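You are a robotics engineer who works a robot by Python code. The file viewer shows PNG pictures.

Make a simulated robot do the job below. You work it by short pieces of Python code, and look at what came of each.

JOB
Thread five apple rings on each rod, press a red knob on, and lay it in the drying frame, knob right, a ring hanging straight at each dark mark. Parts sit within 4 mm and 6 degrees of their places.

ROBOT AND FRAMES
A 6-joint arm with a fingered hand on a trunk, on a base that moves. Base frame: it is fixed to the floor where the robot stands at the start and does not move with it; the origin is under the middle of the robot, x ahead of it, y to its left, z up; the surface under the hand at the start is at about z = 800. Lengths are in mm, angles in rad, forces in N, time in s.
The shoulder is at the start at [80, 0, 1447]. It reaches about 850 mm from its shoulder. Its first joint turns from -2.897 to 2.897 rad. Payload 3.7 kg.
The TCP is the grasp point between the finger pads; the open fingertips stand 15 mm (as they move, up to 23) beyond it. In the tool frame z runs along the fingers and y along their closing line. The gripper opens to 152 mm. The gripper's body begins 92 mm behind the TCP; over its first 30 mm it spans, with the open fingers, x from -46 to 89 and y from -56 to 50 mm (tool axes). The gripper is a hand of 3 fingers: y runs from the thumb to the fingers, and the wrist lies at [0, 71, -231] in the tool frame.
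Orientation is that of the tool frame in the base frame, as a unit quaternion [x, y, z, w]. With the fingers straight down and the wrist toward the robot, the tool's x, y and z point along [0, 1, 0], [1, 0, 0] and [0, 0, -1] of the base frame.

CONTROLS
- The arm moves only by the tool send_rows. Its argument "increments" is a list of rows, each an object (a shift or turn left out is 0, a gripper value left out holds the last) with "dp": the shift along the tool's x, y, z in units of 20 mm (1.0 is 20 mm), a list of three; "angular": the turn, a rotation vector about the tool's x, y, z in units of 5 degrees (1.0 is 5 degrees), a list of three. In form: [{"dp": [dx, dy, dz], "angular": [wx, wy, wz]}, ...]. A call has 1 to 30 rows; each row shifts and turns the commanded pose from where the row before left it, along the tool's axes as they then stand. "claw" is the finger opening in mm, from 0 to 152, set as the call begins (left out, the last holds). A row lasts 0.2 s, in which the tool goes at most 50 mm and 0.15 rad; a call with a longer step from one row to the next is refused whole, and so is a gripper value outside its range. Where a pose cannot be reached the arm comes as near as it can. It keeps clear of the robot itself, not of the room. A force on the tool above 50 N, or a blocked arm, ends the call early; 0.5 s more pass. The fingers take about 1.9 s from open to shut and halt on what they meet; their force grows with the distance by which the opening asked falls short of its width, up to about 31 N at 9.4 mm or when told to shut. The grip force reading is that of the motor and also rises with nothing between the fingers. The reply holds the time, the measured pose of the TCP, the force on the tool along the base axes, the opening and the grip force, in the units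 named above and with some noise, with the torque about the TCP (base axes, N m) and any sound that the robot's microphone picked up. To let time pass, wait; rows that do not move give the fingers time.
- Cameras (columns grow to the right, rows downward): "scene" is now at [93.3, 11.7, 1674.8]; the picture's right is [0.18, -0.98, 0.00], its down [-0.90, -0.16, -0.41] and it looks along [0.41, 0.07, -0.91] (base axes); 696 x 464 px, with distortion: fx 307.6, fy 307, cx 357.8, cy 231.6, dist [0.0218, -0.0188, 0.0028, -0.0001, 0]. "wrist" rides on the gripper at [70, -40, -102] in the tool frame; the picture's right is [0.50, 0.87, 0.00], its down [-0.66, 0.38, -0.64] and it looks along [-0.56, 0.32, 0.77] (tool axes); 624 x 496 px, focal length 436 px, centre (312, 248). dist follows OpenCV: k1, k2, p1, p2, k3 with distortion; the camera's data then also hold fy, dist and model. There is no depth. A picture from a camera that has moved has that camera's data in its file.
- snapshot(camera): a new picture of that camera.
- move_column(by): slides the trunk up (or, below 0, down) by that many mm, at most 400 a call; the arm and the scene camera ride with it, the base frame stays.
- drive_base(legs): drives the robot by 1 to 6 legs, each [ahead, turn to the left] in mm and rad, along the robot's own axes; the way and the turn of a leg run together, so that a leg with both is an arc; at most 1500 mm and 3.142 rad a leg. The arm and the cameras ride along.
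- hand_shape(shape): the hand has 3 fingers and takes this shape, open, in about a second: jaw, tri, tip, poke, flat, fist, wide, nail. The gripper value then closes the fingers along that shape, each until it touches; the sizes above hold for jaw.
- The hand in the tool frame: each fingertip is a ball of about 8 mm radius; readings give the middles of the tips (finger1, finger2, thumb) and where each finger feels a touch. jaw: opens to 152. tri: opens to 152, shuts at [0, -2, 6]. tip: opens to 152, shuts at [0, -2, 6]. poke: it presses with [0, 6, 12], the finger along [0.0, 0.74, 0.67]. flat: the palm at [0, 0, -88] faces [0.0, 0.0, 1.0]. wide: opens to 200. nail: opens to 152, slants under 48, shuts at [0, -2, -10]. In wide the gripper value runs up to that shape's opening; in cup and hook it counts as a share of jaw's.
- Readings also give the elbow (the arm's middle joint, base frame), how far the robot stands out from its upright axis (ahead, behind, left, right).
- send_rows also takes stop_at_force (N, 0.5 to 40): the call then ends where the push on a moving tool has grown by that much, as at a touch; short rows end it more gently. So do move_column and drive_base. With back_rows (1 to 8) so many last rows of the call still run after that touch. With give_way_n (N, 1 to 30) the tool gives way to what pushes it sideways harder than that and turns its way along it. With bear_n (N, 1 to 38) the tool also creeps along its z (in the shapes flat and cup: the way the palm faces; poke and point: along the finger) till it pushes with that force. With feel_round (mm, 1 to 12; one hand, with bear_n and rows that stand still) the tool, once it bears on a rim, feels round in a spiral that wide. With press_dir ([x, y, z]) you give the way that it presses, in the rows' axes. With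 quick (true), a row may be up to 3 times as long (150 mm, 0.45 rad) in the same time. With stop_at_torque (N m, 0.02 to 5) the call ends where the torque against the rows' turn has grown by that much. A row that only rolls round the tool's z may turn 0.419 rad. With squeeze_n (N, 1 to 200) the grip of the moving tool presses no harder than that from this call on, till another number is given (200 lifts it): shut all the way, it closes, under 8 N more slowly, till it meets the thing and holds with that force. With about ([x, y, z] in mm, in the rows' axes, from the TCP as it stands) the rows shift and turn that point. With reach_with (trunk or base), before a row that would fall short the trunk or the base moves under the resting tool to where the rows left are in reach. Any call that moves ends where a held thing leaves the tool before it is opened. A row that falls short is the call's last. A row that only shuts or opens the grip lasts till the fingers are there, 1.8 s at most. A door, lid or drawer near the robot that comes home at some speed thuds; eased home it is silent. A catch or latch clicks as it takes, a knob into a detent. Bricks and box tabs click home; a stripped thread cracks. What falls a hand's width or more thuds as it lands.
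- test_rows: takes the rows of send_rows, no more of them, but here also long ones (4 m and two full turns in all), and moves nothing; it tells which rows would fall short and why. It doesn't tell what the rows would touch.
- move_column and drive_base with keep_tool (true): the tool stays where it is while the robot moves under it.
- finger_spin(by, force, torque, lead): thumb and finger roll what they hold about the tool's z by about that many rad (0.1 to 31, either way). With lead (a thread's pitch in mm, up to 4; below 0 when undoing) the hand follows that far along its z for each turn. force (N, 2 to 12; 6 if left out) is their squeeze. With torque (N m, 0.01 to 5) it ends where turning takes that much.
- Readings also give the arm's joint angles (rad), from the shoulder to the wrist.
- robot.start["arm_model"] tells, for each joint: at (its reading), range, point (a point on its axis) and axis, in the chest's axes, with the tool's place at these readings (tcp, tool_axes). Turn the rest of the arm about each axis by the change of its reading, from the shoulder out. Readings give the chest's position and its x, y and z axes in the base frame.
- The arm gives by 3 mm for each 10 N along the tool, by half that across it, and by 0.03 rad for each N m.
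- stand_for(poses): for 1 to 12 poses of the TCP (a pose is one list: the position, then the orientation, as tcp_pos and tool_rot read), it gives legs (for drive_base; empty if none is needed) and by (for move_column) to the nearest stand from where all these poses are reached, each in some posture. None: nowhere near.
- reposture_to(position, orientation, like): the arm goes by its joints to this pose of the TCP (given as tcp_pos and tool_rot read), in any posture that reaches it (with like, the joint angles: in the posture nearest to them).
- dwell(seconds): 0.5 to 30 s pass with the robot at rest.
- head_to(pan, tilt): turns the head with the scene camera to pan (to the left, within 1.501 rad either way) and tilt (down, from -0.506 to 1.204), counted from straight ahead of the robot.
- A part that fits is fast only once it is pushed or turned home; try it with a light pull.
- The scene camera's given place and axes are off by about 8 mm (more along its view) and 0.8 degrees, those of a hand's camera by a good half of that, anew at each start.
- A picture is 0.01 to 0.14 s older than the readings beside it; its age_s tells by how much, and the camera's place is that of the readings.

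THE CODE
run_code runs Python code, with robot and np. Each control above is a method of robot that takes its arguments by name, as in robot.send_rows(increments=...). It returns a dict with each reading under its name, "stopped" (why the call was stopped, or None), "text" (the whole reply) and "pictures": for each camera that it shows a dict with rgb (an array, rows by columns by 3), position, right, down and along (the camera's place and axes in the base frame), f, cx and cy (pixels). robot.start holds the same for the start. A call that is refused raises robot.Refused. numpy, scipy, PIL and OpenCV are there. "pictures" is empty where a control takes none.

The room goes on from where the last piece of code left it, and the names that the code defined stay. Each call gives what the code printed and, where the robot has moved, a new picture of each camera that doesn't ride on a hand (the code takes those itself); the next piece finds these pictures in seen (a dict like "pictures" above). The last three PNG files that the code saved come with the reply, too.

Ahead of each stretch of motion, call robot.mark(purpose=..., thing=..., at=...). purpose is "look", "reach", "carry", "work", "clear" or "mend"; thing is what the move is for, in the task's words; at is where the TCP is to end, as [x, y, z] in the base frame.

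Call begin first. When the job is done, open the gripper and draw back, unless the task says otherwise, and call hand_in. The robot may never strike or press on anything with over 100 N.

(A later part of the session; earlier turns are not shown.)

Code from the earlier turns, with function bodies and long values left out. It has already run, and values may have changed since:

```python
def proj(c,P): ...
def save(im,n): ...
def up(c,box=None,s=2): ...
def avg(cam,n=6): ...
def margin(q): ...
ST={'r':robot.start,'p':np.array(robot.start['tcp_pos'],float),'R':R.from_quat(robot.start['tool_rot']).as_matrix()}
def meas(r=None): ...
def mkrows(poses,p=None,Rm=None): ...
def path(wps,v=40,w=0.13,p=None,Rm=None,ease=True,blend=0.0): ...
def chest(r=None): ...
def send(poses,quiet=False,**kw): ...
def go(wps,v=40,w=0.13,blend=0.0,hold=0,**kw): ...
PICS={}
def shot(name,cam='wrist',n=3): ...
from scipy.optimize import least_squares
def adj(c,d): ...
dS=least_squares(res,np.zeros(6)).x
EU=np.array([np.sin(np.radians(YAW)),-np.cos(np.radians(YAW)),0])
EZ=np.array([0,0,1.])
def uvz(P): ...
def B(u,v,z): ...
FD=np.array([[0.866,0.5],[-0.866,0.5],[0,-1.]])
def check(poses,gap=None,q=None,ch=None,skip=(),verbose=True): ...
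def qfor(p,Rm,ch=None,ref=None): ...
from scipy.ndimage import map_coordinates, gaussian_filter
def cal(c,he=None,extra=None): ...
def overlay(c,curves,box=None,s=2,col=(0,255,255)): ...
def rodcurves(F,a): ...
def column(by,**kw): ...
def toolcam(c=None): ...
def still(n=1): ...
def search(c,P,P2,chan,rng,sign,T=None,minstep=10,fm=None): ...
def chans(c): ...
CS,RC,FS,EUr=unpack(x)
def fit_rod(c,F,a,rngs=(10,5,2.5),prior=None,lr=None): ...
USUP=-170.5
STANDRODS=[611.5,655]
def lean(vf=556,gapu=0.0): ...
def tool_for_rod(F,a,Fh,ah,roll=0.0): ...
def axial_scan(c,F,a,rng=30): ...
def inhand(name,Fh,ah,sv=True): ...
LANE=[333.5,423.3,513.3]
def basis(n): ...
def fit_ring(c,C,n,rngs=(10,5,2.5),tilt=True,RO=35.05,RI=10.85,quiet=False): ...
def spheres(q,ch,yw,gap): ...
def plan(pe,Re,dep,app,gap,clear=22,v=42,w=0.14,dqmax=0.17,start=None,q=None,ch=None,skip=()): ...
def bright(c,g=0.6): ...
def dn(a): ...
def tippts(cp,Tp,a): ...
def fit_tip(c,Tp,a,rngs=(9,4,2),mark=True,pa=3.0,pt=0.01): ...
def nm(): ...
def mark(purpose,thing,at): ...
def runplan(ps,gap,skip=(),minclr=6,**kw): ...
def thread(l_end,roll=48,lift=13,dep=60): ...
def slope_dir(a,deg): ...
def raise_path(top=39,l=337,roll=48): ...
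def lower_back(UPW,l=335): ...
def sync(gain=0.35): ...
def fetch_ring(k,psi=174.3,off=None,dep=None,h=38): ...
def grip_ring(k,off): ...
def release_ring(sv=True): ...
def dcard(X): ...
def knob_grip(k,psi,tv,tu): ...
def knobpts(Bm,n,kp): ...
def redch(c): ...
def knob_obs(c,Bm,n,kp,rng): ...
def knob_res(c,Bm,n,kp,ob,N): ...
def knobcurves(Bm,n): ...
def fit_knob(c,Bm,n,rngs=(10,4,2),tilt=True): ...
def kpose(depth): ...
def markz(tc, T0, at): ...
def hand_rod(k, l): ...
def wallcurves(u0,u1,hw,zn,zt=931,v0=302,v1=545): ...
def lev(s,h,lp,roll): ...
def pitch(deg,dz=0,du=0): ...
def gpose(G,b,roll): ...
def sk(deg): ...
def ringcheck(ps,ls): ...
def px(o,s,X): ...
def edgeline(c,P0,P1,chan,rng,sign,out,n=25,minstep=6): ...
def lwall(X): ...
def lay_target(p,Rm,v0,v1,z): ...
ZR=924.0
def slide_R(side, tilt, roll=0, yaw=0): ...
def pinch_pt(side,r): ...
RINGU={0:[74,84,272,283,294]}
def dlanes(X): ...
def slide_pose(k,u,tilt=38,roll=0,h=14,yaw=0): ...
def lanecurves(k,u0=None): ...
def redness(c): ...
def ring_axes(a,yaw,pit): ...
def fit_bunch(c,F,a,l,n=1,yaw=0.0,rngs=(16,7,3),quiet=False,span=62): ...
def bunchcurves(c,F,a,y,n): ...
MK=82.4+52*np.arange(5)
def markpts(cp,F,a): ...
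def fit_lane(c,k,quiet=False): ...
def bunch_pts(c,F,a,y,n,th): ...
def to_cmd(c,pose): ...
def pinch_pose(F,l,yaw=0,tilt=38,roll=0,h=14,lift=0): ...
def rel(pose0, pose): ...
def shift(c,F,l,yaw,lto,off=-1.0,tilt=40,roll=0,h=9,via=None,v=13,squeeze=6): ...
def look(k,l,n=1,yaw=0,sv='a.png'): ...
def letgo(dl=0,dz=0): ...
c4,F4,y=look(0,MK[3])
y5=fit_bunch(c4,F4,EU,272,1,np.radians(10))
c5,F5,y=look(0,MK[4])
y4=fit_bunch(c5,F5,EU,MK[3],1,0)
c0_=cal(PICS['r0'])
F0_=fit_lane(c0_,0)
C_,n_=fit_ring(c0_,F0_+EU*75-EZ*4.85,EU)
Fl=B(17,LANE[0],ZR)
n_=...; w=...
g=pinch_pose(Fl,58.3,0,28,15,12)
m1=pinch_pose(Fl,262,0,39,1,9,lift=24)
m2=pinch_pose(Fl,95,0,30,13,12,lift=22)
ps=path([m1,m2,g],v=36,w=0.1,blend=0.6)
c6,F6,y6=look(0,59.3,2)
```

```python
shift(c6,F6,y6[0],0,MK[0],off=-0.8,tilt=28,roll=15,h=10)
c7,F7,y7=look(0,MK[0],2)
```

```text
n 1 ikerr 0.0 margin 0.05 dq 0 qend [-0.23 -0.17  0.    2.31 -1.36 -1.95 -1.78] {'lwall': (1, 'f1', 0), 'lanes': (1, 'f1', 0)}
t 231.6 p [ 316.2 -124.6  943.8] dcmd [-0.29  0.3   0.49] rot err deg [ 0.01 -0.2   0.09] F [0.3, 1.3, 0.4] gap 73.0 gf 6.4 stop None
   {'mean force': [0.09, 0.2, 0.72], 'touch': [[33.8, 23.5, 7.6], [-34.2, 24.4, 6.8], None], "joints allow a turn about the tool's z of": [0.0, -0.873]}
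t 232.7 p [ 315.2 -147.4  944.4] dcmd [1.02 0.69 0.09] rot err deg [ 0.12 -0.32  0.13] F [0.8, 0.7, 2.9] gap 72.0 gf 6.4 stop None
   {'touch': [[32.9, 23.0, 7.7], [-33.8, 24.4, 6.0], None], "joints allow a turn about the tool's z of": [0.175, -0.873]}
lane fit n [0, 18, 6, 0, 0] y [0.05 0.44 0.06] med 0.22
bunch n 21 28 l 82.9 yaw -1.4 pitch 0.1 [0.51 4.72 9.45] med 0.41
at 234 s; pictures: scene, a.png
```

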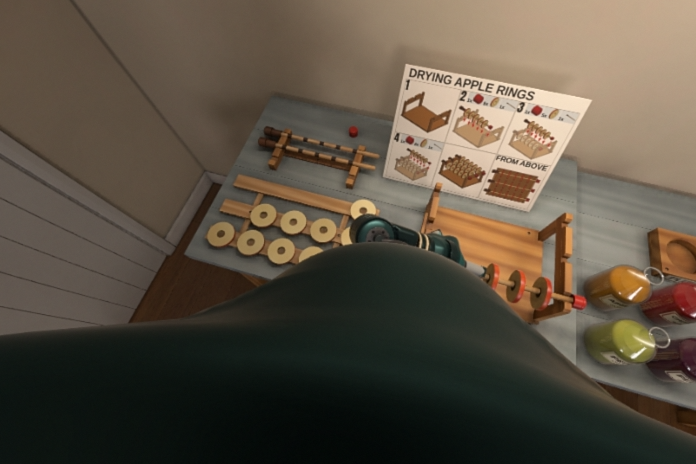

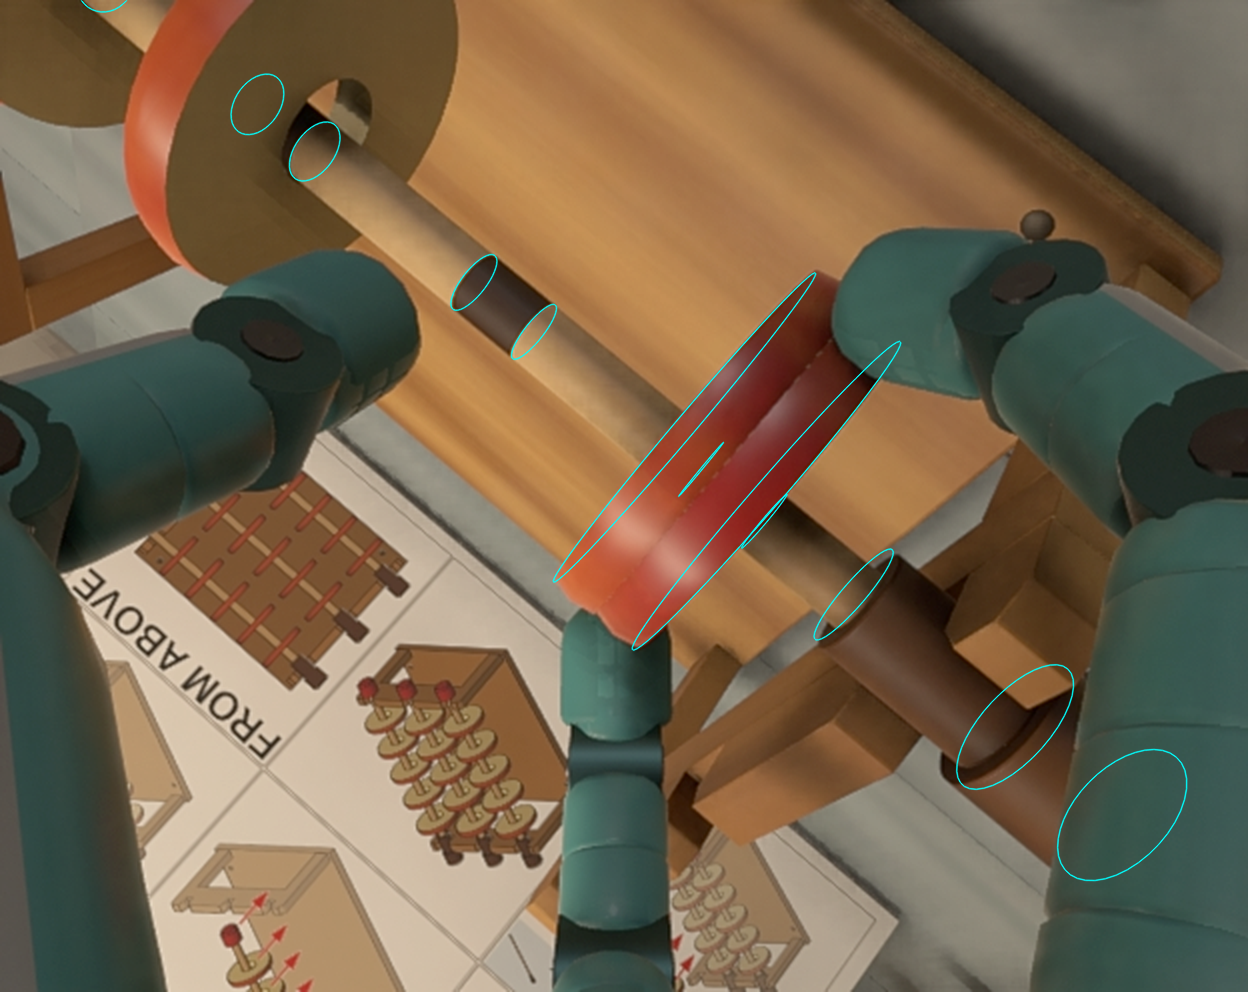

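```python
RINGU[0]=[99.9,108.6,203.4,256,307.4]
letgo()
shift(c7,F7,y7[0]+8.8,np.degrees(y7[1]),MK[1],off=1.0,tilt=40,roll=6,h=9)
c8_,F8,y8=look(0,MK[1],1); fit_bunch(c8_,F8,EU,MK[0]); fit_bunch(c8_,F8,EU,MK[2])
RINGU[0]=list(17+MK)
```

```text
n 4 ikerr 0.01 margin 0.1 dq 0.08 qend [-0.19 -0.09  0.    2.1  -1.54 -1.91 -1.89] {'lwall': (16, 'f1', 3), 'lanes': (1, 'f1', 3)}
t 242.1 p [ 316.6 -155.3  945.9] dcmd [-0.39  0.84 -0.66] rot err deg [ 0.29  0.14 -0.25] F [0.1, 0.5, 1.2] gap 73.3 gf 5.9 stop None
   {'mean force': [0.25, 0.11, 0.77], 'touch': [[33.9, 24.4, 7.0], [-34.5, 24.0, 6.8], None], "joints allow a turn about the tool's z of": [0.175, -1.222]}
t 243.7 p [ 313.7 -198.1  949.3] dcmd [0.63 0.68 1.74] rot err deg [ 0.35 -0.13 -0.06] F [0.8, 1.2, 3.7] gap 72.8 gf 5.9 stop None
   {'touch': [[34.2, 23.9, 6.8], [-35.9, 24.2, 7.5], None], "joints allow a turn about the tool's z of": [0.349, -1.047]}
lane fit n [6, 7, 8, 8, 1] y [0.65 0.3  1.93] med 0.32
bunch n 24 24 l 133.7 yaw 0.7 pitch 0.4 [ 2.14  4.85 10.  ] med 0.34
bunch n 17 22 l 80.9 yaw -2.0 pitch -0.5 [ 5.52  8.94 10.  ] med 0.26
bunch n 31 25 l 185.0 yaw 1.0 pitch -0.9 [-0.64  5.05 10.  ] med 0.45
at 245 s; pictures: scene, a.png
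```

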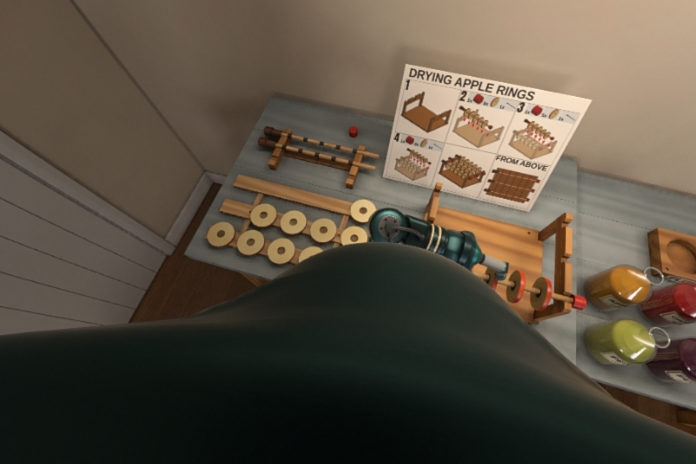

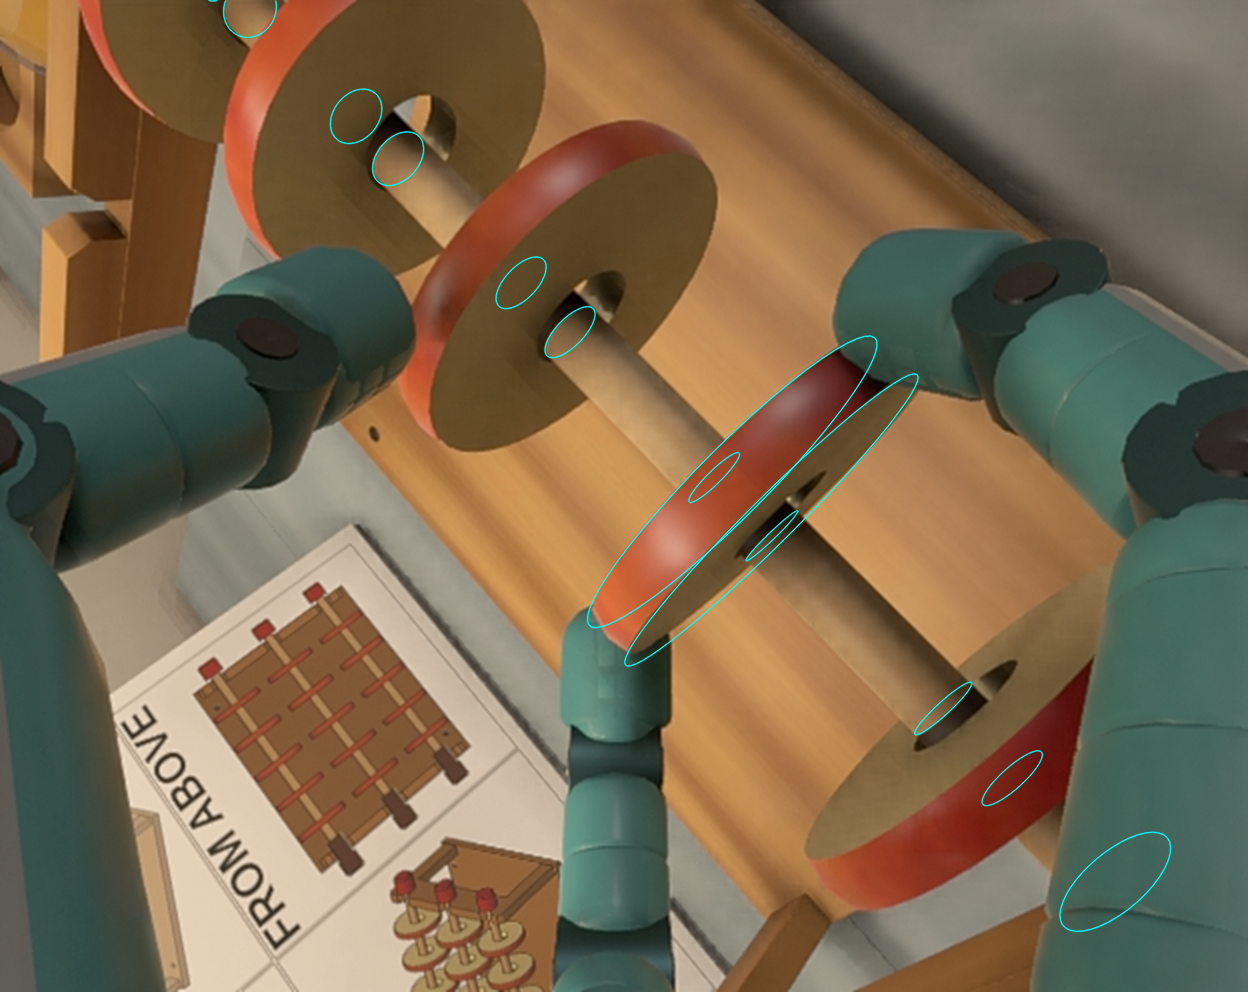

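```python
print(STANDRODS,USUP)
Fh,ah=hand_rod(0,138)
for j in (1,2):
  for dz in (0,-80):
    for roll in (0,10,14,20,26):
        pp,RR=tool_for_rod(FS[j],EU,Fh,ah,roll); c0=chest()[0]+EZ*dz; q=qfor(pp,RR,c0); q2=qfor(pp+EZ*45,RR,c0)
        print(j,dz,roll,None if q is None else (np.round(q,2),round(margin(q),2)),None if q2 is None else round(margin(q2),2),uvz(RR[:,2]))
FL,aL=lean(556,1.0); print(uvz(FL),uvz(aL))
for roll in (0,6,12,20):
    pp,RR=tool_for_rod(FL,aL,Fh,ah,roll); q=qfor(pp,RR); q2=qfor(pp+aL*8+EZ*42,RR); print(roll,np.round(q,2),round(margin(q),2),round(margin(q2),2))
```

```text
[611.5, 655] -170.5
1 0 0 None None [ 0.  0. -1.]
1 0 10 None 0.64 [ 0.    0.17 -0.98]
1 0 14 (array([-0.61,  0.92,  0.  ,  0.3 , -0.99, -0.68, -1.81]), np.float64(0.27)) 0.74 [ 0.    0.24 -0.97]
1 0 20 (array([-0.63,  0.79,  0.  ,  0.53, -1.06, -0.73, -1.79]), np.float64(0.5)) 0.83 [ 0.    0.34 -0.94]
1 0 26 (array([-0.66,  0.72,  0.  ,  0.6 , -1.22, -0.73, -1.66]), np.float64(0.56)) 0.87 [ 0.    0.44 -0.9 ]
1 -80 0 (array([-0.54,  1.03,  0.  ,  0.48, -0.48, -0.98, -2.34]), np.float64(0.44)) 0.56 [ 0.  0. -1.]
1 -80 10 (array([-0.59,  0.83,  0.  ,  0.85, -0.6 , -1.02, -2.31]), np.float64(0.69)) 0.59 [ 0.    0.17 -0.98]
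1 -80 14 (array([-0.61,  0.77,  0.  ,  0.93, -0.67, -1.01, -2.28]), np.float64(0.72)) 0.62 [ 0.    0.24 -0.97]
1 -80 20 (array([-0.63,  0.7 ,  0.  ,  1.01, -0.78, -0.97, -2.21]), np.float64(0.79)) 0.67 [ 0.    0.34 -0.94]
1 -80 26 (array([-0.66,  0.64,  0.  ,  1.06, -0.91, -0.92, -2.12]), np.float64(0.88)) 0.74 [ 0.    0.44 -0.9 ]
2 0 0 None None [ 0.  0. -1.]
2 0 10 None None [ 0.    0.17 -0.98]
2 0 14 None None [ 0.    0.24 -0.97]
2 0 20 None None [ 0.    0.34 -0.94]
2 0 26 None 0.47 [ 0.    0.44 -0.9 ]
2 -80 0 None None [ 0.  0. -1.]
2 -80 10 None 0.57 [ 0.    0.17 -0.98]
2 -80 14 (array([-0.56,  0.99,  0.  ,  0.48, -0.76, -0.8 , -2.13]), np.float64(0.44)) 0.68 [ 0.    0.24 -0.97]
2 -80 20 (array([-0.58,  0.87,  0.  ,  0.68, -0.84, -0.81, -2.1 ]), np.float64(0.64)) 0.73 [ 0.    0.34 -0.94]
2 -80 26 (array([-0.6 ,  0.79,  0.  ,  0.77, -0.97, -0.79, -2.01]), np.float64(0.74)) 0.8 [ 0.    0.44 -0.9 ]
[-163.17  556.    810.89] [ 0.87 -0.18  0.45]
0 [-0.27  0.41  0.    1.46 -0.7  -1.44 -2.81] 0.19 0.08
6 [-0.3   0.34  0.    1.55 -0.75 -1.36 -2.79] 0.21 0.09
12 [-0.32  0.27  0.    1.61 -0.79 -1.28 -2.77] 0.24 0.1
20 [-0.35  0.18  0.    1.68 -0.88 -1.15 -2.71] 0.3 0.15
at 245 s; pictures: none, as the robot has not moved
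```

```python
letgo()
gR,RR=tool_for_rod(FS[1],EU,Fh,ah,16)
mark('clear','apple ring',ST['p']+EZ*48)
up_=path([(ST['p']+EZ*48,None)],v=24,ease=False); up_=[(ST['p']+EZ*9,ST['R'])]+up_; check(up_,gap=90); send(up_,quiet=True)
mark('reach','rod',gR)
ps=plan(gR-RR[:,2]*40,RR,EZ*50,-RR[:,2]*60,60)
r=runplan(ps,60,claw=37); sync()
c=shot('h1',n=3); tc=toolcam(c); p,Rm=meas()
Ft,at=fit_rod(tc,Rm.T@(FS[1]-p),Rm.T@EU); print('rod',uvz(p+Rm@Ft),uvz(Rm@at)*100,'old',uvz(FS[1]))
save(overlay(bright(tc),rodcurves(Ft,at)),'a.png')
Sc=adj(avg('scene',6),dS); save(up(bright(Sc,0.7),(400,170,620,350),5),'b.png')
```

```text
n 3 ikerr 0.0 margin 0.25 dq 0.1 qend [-0.02 -0.07  0.    2.28 -1.5  -1.76 -2.11] {'lanes': (4, 'f1', 0)}
n 17 ikerr 0.04 margin 0.23 dq 0.16 qend [-0.63  0.72  0.    0.86 -0.77 -0.91 -2.14] {'stand': (24, 'f0', 16), 'lwall': (22, 'f0', 4), 'lanes': (21, 'f0', 2)}
t 251.1 p [626.6 288.9 872.4] dcmd [0.78 0.34 1.8 ] rot err deg [0.22 0.12 0.08] F [0.1, 0.0, 0.5] gap 37.6 gf 0.1 stop None
   {"joints allow a turn about the tool's z of": [0.524, -0.524]}
rod fit n 39 y [-0.    0.07  0.33 -0.24  0.32] sd [0.13 0.12 0.54 0.38 0.89] med 0.17
rod [-487.29  611.82  827.18] [100.    -0.13   0.15] old [-487.29  611.53  827.13]
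at 251 s; pictures: scene, a.png, b.png
```

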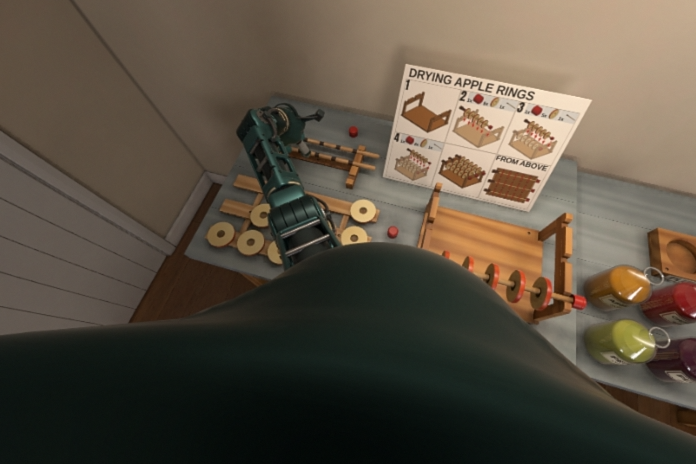

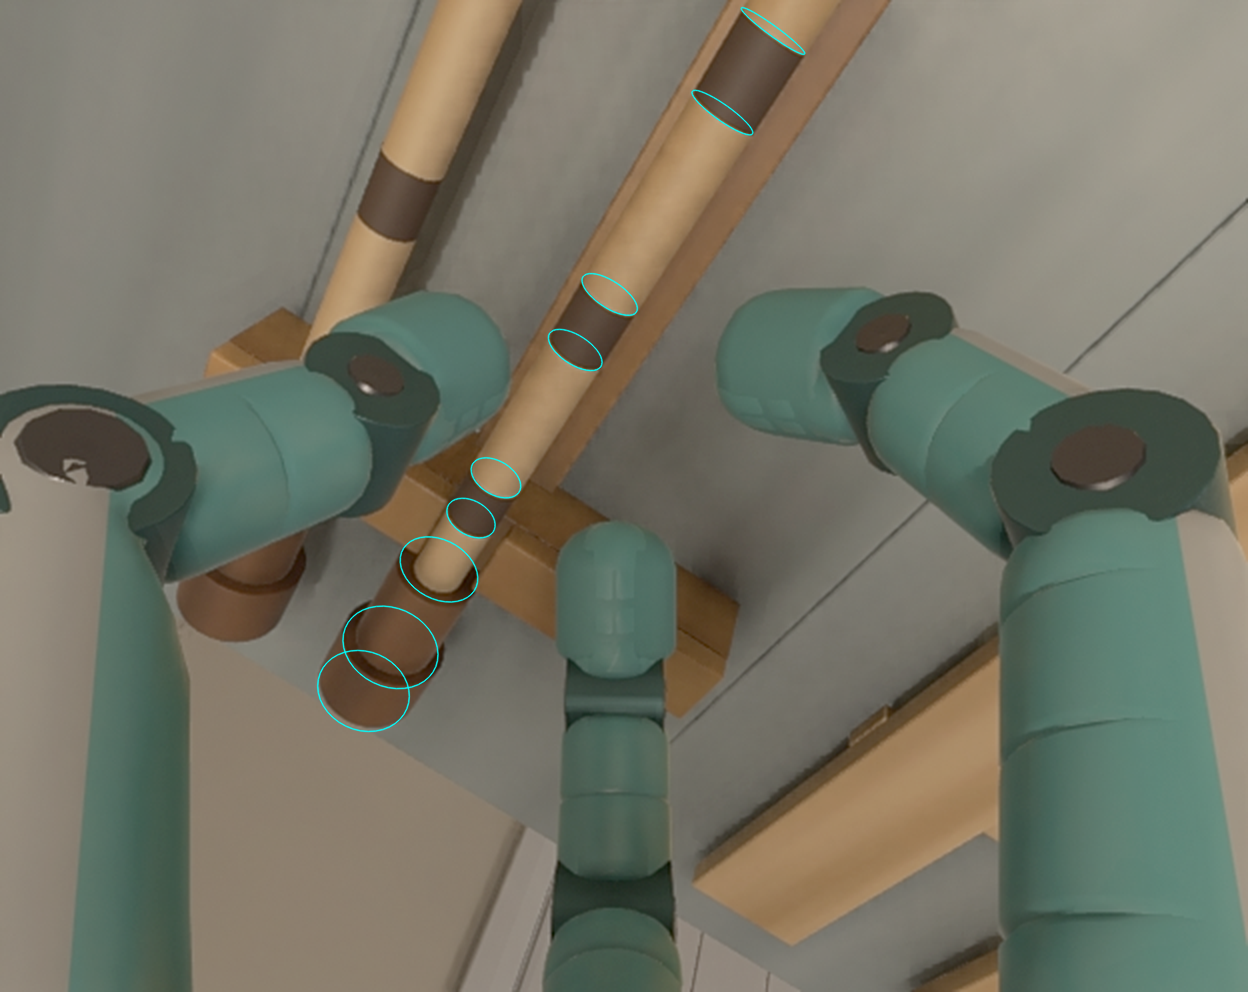

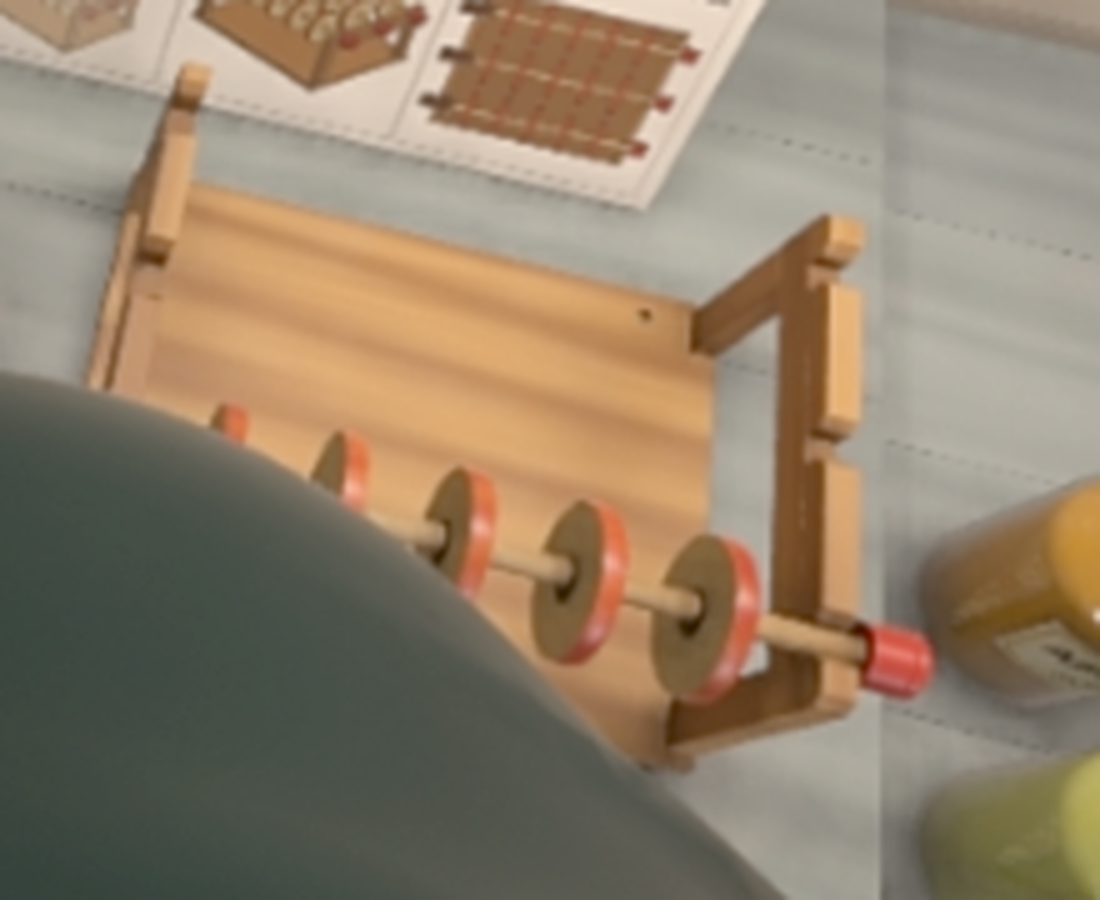

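```python
Gh=np.array([0,-5.4,6.0]); ah=np.array([1.,0,0]); Fh=Gh-ah*137
d=(Ft+at*137)-Gh; print(d)
ps=path([(ST['p']+ST['R']@(d*[1,1,0.6]),None),(ST['p']+ST['R']@d,None)],v=14); check(ps,gap=37,skip=('stand',))
send(ps,quiet=True)
Fh2,ah2=inhand('h2',Fh,ah,sv=False); e=(Fh2+ah2*137)-Gh; e[0]=0; print('err',e)
assert np.linalg.norm(e)<3.5
tg=ST['p']+ST['R']@e
r=send([(tg,ST['R'])]*7,claw=11,squeeze_n=11)
Fh3,ah3=inhand('h3',Fh,ah); print(Fh3+ah3*137)
```

```text
[-0.4   1.51 41.9 ]
n 4 ikerr 0.02 margin 0.38 dq 0.16 qend [-0.62  0.86  0.    0.41 -1.   -0.7  -1.82] {'table': (13, 'f0', 3)}
rod fit n 36 y [-1.04  0.02  1.41 -0.53  1.12] sd [0.1  0.14 0.33 0.39 0.56] med 0.25
in tool 138.0 [ 0.   -5.78  4.93] [100.     0.15  -0.6 ] [[24.1, 12.7, 5.6], [-22.9, 13.3, 5.7], [0.3, -27.0, 5.8]]
err [ 0.   -0.38 -1.06]
t 254.1 p [637.5 288.1 831.4] dcmd [ 1.26 -0.02 -0.26] rot err deg [0.16 0.09 0.06] F [0.5, 0.1, 0.2] gap 11.5 gf 8.0 stop None
   {'mean force': [0.07, -0.18, -0.09], 'touch': [None, [-12.4, 0.6, -1.2], [-1.0, -8.8, -1.9]], "joints allow a turn about the tool's z of": [0.0, -0.524]}
rod fit n 4 y [-3.64 -4.85  2.99 -7.01 -0.92] sd [6.04 2.43 4.79 5.43 5.71] med 0.61
in tool 140.6 [ 0.   -2.99  2.21] [99.94  3.52 -0.25] [[9.0, 5.7, 4.2], [-9.7, 6.2, 4.9], [-0.3, -12.9, 4.2]]
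[-3.6  -3.12  2.22]
at 254 s; pictures: scene, a.png
```

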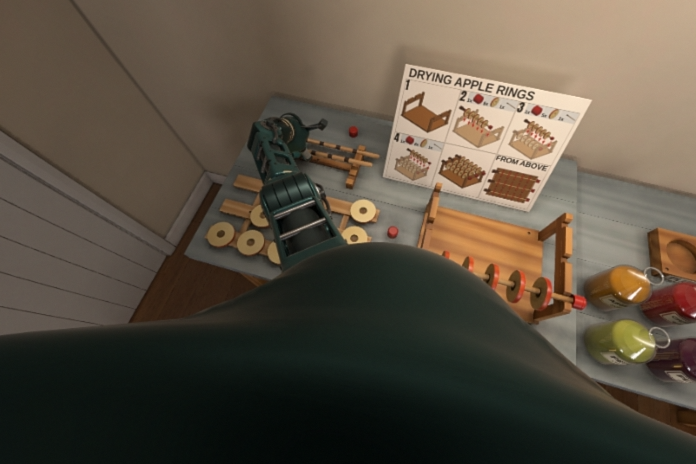

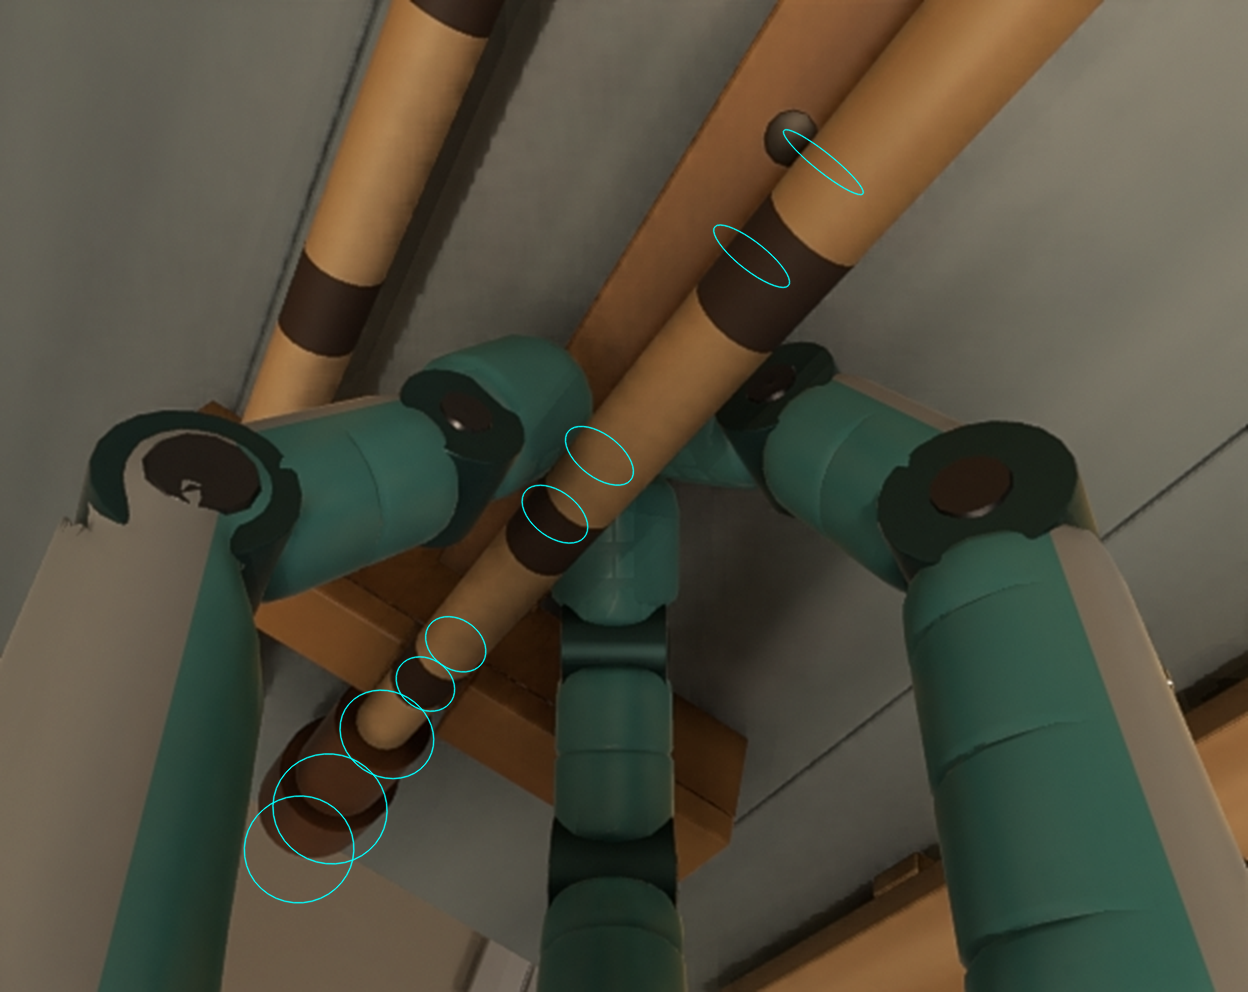

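```python
tc=toolcam(PICS['h3']); p,Rm=meas()
a0=np.array([0.985,0.02,-0.15]); a0/=np.linalg.norm(a0); F0=np.array([0,-3,-6.])-a0*138
Fx,ax_=fit_rod(tc,F0,a0,(22,12,6,3),prior=12); Fx=axial_scan(tc,Fx,ax_,12); Fx,ax_=fit_rod(tc,Fx,ax_,(6,3,2))
print(Fx+ax_*138,ax_)
for l in (0,67,138,307,366): print(l,uvz(p+Rm@(Fx+ax_*l)))
save(overlay(bright(tc),rodcurves(Fx,ax_)),'a.png')
Sc=adj(avg('scene',6),dS); save(up(bright(Sc,0.7),(240,90,420,210),6),'b.png')
```

```text
rod fit n 42 y [-5.21  1.09 -1.08 -0.52 -3.03] sd [0.19 0.09 0.34 0.22 0.52] med 0.25
rod fit n 42 y [-0.04 -0.01 -0.07 -0.01 -0.1 ] sd [0.18 0.09 0.34 0.22 0.52] med 0.24
[-5.07 -4.23 -4.65] [ 0.99  0.03 -0.14]
0 [-491.79  616.88  820.49]
67 [-425.4   612.82  828.52]
138 [-355.04  608.52  837.04]
307 [-187.58  598.29  857.32]
366 [-129.11  594.71  864.4 ]
at 254 s; pictures: a.png, b.png
```

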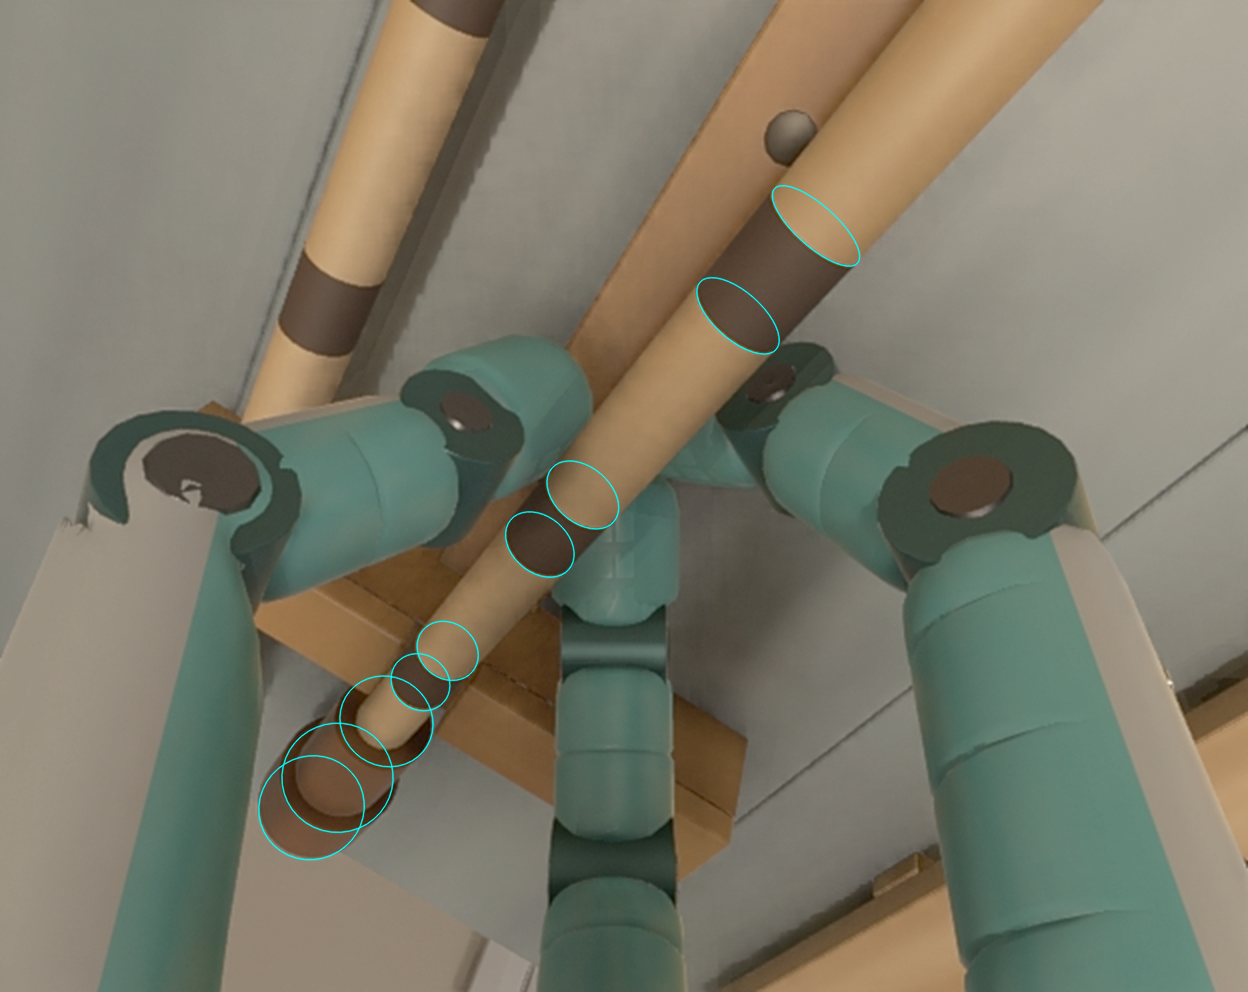

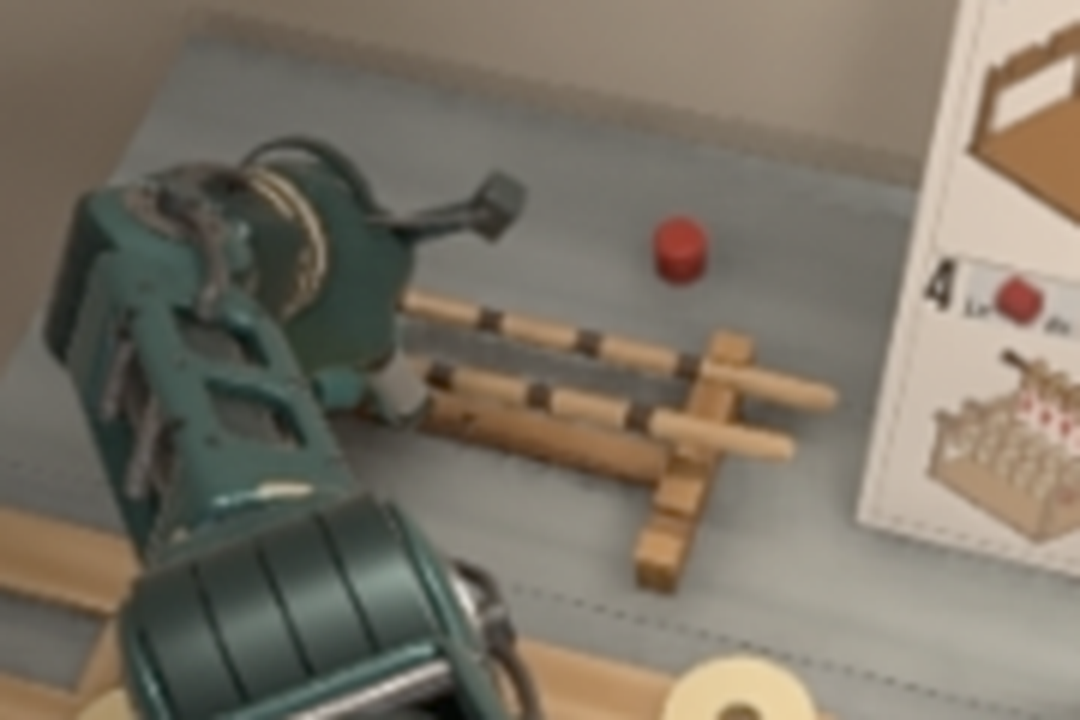

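```python
mark('mend','rod',ST['p']+B(-4,0,2))
P1=ST['p'].copy()
w=(P1+B(0,2.6,-7.5),ST['R']); print(margin(qfor(*w)),robot.test_rows(increments=mkrows([w]))['text'][:40])
r=send(path([w],v=3)+[w],stop_at_force=4)
r=send(still(2),claw=37,quiet=True)
go([(P1+B(-5,0,0)-ST['R'][:,2]*2.2,None)],v=6,quiet=True)
Fh2,ah2=inhand('h4',np.array([-137,-5.4,8.]),ah); p,Rm=meas(); print(Fh2+ah2*137)
for l in (0,67,138,307,366): print(l,uvz(p+Rm@(Fh2+ah2*l)))
```

```text
Traceback (most recent call last):
  File "code118", line 3, in <module>
    w=(P1+B(0,2.6,-7.5),ST['R']); print(margin(qfor(*w)),robot.test_rows(increments=mkrows([w]))['text'][:40])
                                        ~~~~~~^^^^^^^^^^
  File "code4", line 33, in margin
    def margin(q): return np.minimum(q-RG[:,0],RG[:,1]-q)[IDX].min()
                                     ~^~~~~~~~
TypeError: unsupported operand type(s) for -: 'NoneType' and 'float'
at 254 s; pictures: none, as the robot has not moved
```

```python
w=(P1+B(0,2.4,0.8),ST['R']); q=qfor(*w); print(q,robot.test_rows(increments=mkrows([w]))['text'][:40])
send([w],quiet=True)
r=column(-8.5,stop_at_force=5)
r=send(still(2),claw=37,quiet=True); sync()
go([(P1+B(-5,0,0)-ST['R'][:,2]*2.2,None)],v=6,quiet=True)
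Fh2,ah2=inhand('h4',np.array([-137,-5.4,8.]),ah); p,Rm=meas(); print(Fh2+ah2*137)
for l in (0,67,138,307,366): print(l,uvz(p+Rm@(Fh2+ah2*l)))
```

```text
[-0.61  0.88  0.    0.38 -1.01 -0.69 -1.81] every row is in reach
fingertips at the 
t 255.9 p [638.8 287.4 822.8] dcmd [ 0.17 -0.48 -1.16] rot err deg [0.16 0.09 0.06] F [0.1, -0.2, 0.3] gap 10.3 gf 0.2 stop None
chest [0.8, -0.2, 1331.6] [-0.609, 0.859, 0.0, 0.421, -0.983, -0.7, -1.836]
rod fit n 30 y [-6.33 -1.24 -5.68 -3.04 -5.35] sd [0.7  0.16 1.28 0.34 1.44] med 0.57
in tool 143.3 [ 0.   -3.98 12.23] [99.95  2.03  2.31] [[23.2, 13.2, 6.4], [-23.3, 13.4, 5.4], [0.2, -27.1, 6.0]]
[-6.31 -4.11 12.09]
0 [-496.62  611.95  828.33]
67 [-429.66  611.16  826.22]
138 [-358.7   610.32  823.99]
307 [-189.8   608.33  818.67]
366 [-130.83  607.64  816.81]
at 258 s; pictures: scene, a.png
```

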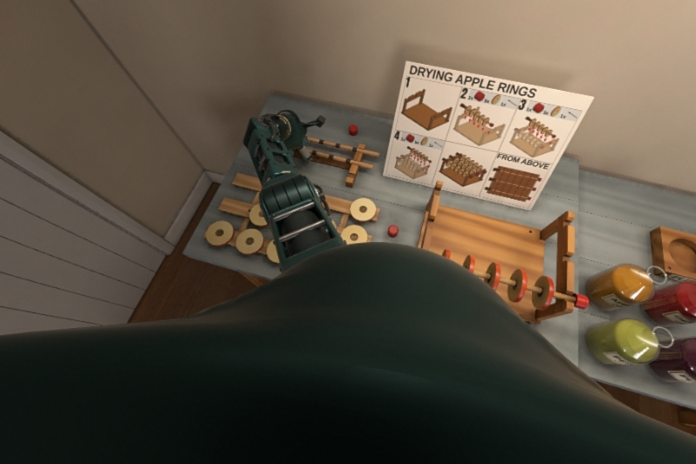

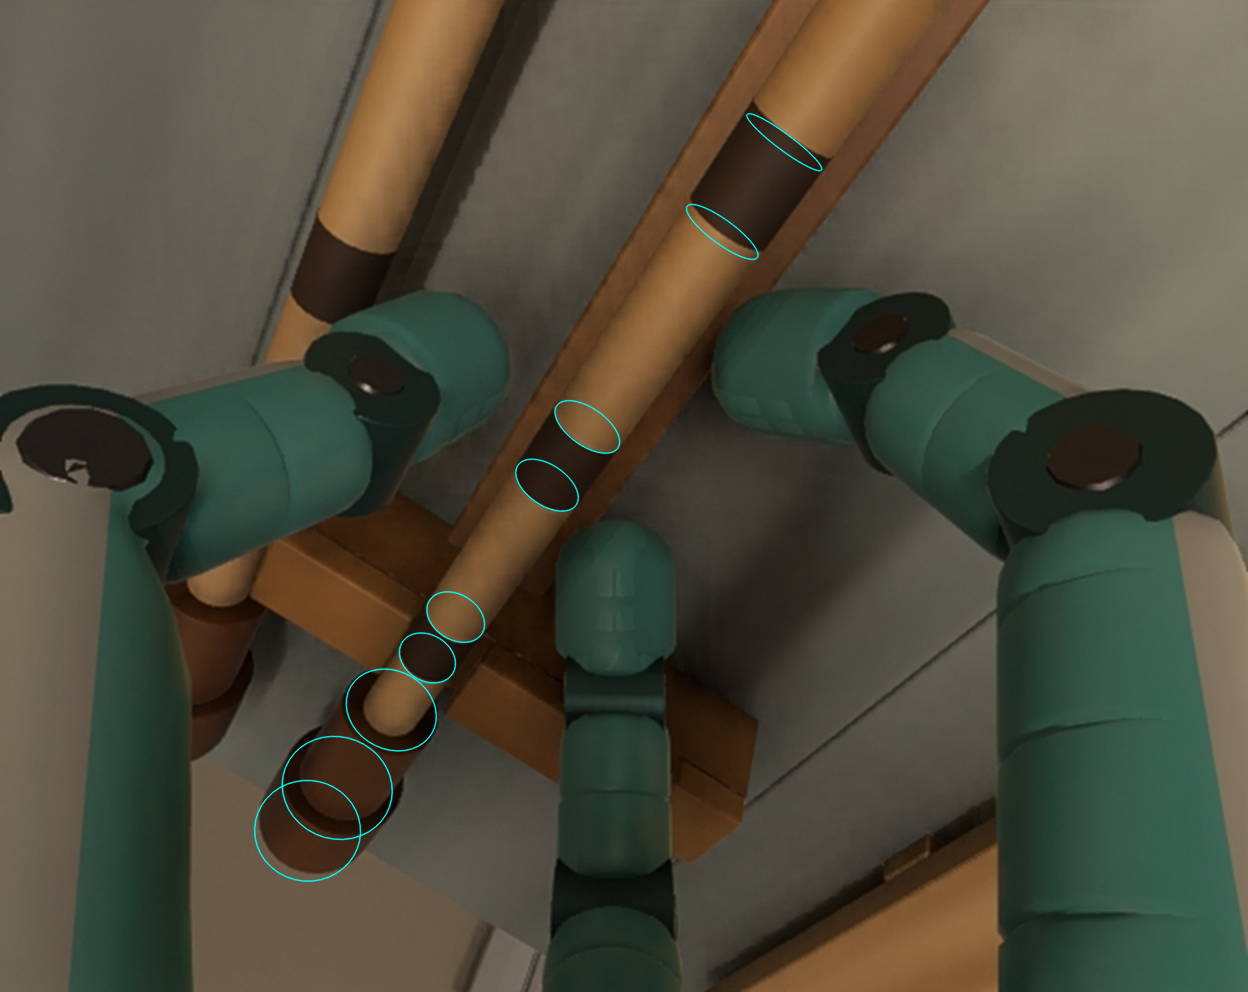

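```python
def fit_marks(c,F,a,rngs=(14,6,3),ps=(5,5,5,6,6),quiet=False):
    ch=chans(c); e1,e2=basis(a); y=np.zeros(5); Lm=150.
    def un(y):
        aa=a+(y[3]*e1+y[4]*e2)/200; aa/=np.linalg.norm(aa); return F+a*Lm+y[0]*a+y[1]*e1+y[2]*e2-aa*Lm,aa
    for rng in rngs:
        P,P2,T,K=markpts(c['position'],*un(y)); ob,n,ok=search(c,P,P2,ch['r'],rng,1,T,14,ch['fm'])
        inner=ob-n*3; ok&=map_coordinates(ch['r'],[inner[:,1],inner[:,0]],order=1,mode='nearest')<90
        s=least_squares(lambda y:np.r_[((proj(c,markpts(c['position'],*un(y))[0][ok])-ob[ok])*n[ok]).sum(1)/0.5,y/ps],y,loss='cauchy' if rng<10 else 'soft_l1',f_scale=1.5); y=s.x
    if not quiet: print('marks n',[int((ok&(K==j)).sum()) for j in range(5)],'y',y,'sd',np.sqrt(np.diag(np.linalg.inv(s.jac.T@s.jac))),'med',np.median(np.abs(s.fun)).round(2))
    return un(y)
for n in ('h2','h4'):
    tc=toolcam(PICS[n]); F_,a_=fit_marks(tc,np.array([-137,-5.4,7.]),np.array([1.,0,0]),ps=(5,5,5,1,1)); p,Rm=PICS[n]['tcp']; print(n,F_+a_*137,a_*100,uvz(p+Rm@(F_+a_*137)))
    Fb,ab=fit_rod(tc,F_,a_,(4,2)); print('   full',Fb+ab*137,ab*100)
save(overlay(bright(tc),rodcurves(F_,a_)),'a.png')
tc=toolcam(PICS['g4']); Fg,ag=hand_rod(1,190); F5_,a5_=fit_marks(tc,Fg,ag); print('g4',F5_+a5_*190)
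```

```text
marks n [10, 18, 18, 0, 0] y [-0.95 -1.98  1.34 -2.04  0.17] sd [0.1  0.17 0.14 0.43 0.39] med 0.28
h2 [-0.95 -5.88  4.78] [99.99  0.33 -0.97] [-351.03  611.28  828.01]
rod fit n 37 y [-0.1   0.09 -0.37  0.55 -0.67] sd [0.11 0.09 0.33 0.26 0.56] med 0.21
   full [-1.05 -5.78  4.95] [100.     0.13  -0.58]
marks n [13, 18, 18, 0, 0] y [-3.07  0.67 -0.3  -2.52 -0.97] sd [0.11 0.19 0.16 0.5  0.44] med 0.43
h4 [-3.07 -5.52  7.86] [99.99  0.95 -0.96] [-356.45  610.54  828.46]
rod fit n 34 y [ 0.    0.06 -0.07  0.65 -0.12] sd [0.12 0.1  0.36 0.31 0.61] med 0.26
   full [-3.07 -5.4   7.88] [99.99  0.65 -0.83]
marks n [11, 17, 8, 14, 0] y [-0.61 -0.08 -0.44 -1.38 -1.08] sd [0.09 0.12 0.05 0.39 0.17] med 0.25
g4 [4.49 3.3  6.6 ]
at 258 s; pictures: a.png
```

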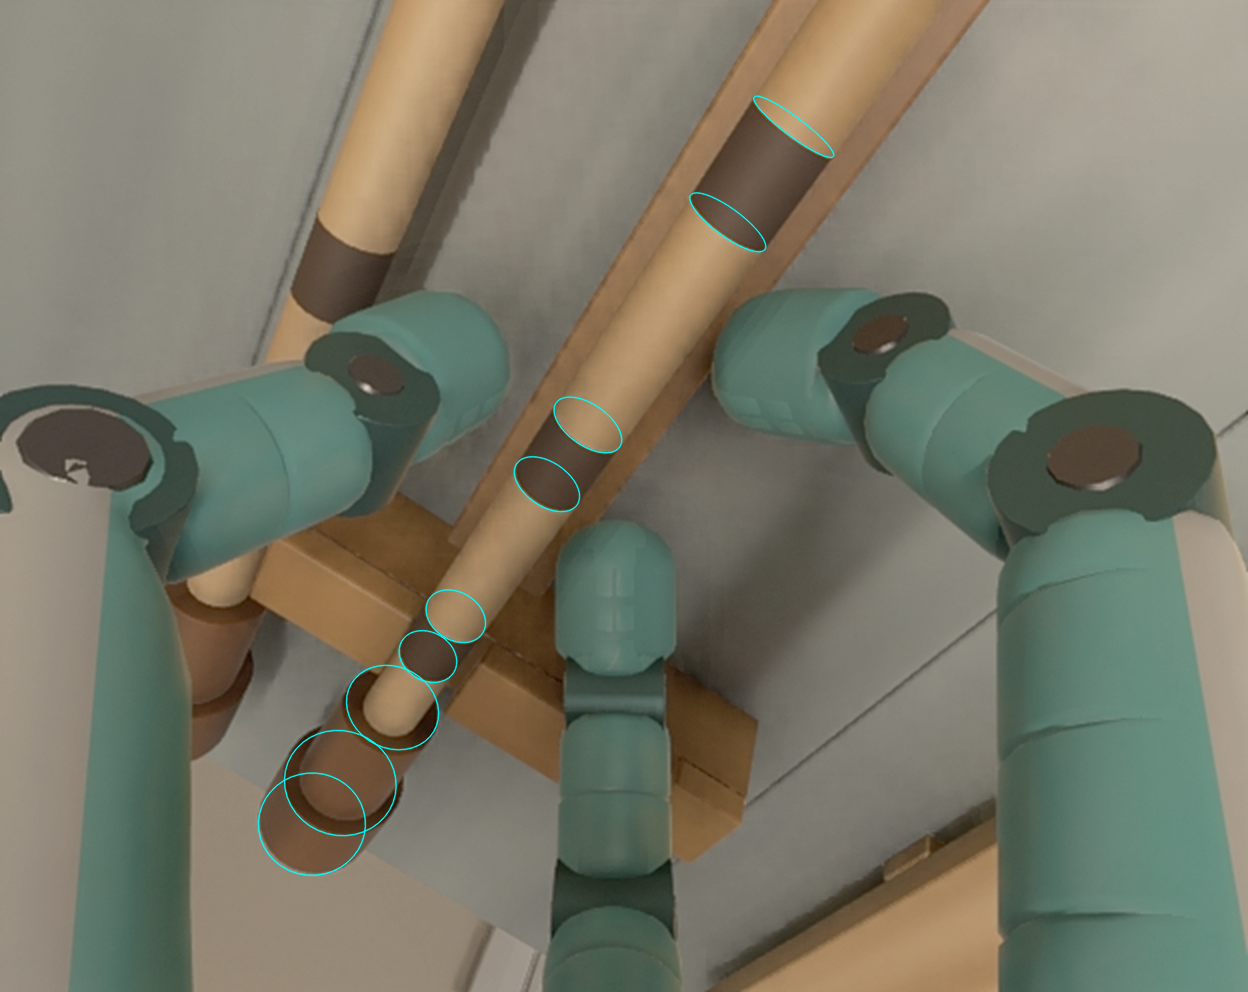

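```python
def rod_in(name,Fh,ah,l,sv=True,ps=(5,5,5,3,3)):
    shot(name,n=2); tc=toolcam(PICS[name]); F_,a_=fit_marks(tc,Fh,ah,ps=ps,quiet=True); F_,a_=fit_rod(tc,F_,a_,(4,2))
    p,Rm=meas(); print('grip point',F_+a_*l,'dir',a_*100,'| foot',uvz(p+Rm@F_),'tip',uvz(p+Rm@(F_+a_*335)))
    if sv: save(overlay(bright(tc),rodcurves(F_,a_)),'a.png')
    return F_,a_
tg=ST['p']+ST['R']@np.array([-2.5,0,0.8])
send([(tg,ST['R'])]*2,quiet=True)
F_,a_=rod_in('h5',F_+[2.5,0,-0.8],a_,137,sv=False); g_=F_+a_*137
assert 6.3<g_[2]<8.0
r=send(still(7),claw=13,squeeze_n=11); print(r['fingertips'])
Fh3,ah3=rod_in('h6',F_,a_,137)
```

```text
rod fit n 40 y [-0.15  0.08 -0.54  0.26 -0.9 ] sd [0.11 0.08 0.34 0.24 0.58] med 0.22
grip point [-0.33 -4.69  7.87] dir [99.99  0.76 -0.87] | foot [-495.08  612.46  827.85] tip [-160.09  609.68  828.72]
t 260.9 p [636.5 296.3 832.6] dcmd [-0.1   0.69 -0.41] rot err deg [0.12 0.06 0.04] F [-3.0, -1.2, 2.4] gap 18.6 gf 11.5 stop None
   {'mean force': [-1.83, -0.25, 1.21], 'touch': [[6.8, -2.1, 5.0], [-7.9, -0.7, 5.9], [0.0, -12.1, 6.0]], "joints allow a turn about the tool's z of": [0.0, -0.524]}
[[7.4, 4.4, 2.0], [-7.2, 4.2, 2.5], [0.0, -17.8, 6.4]]
rod fit n 30 y [-0.18 -0.62 -0.66 -0.83 -1.07] sd [0.14 0.09 0.51 0.34 0.82] med 0.35
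grip point [-0.32 -6.39  8.42] dir [99.99  0.79 -0.72] | foot [-495.4   613.49  826.1 ] tip [-160.41  610.77  826.47]
at 261 s; pictures: scene, a.png
```

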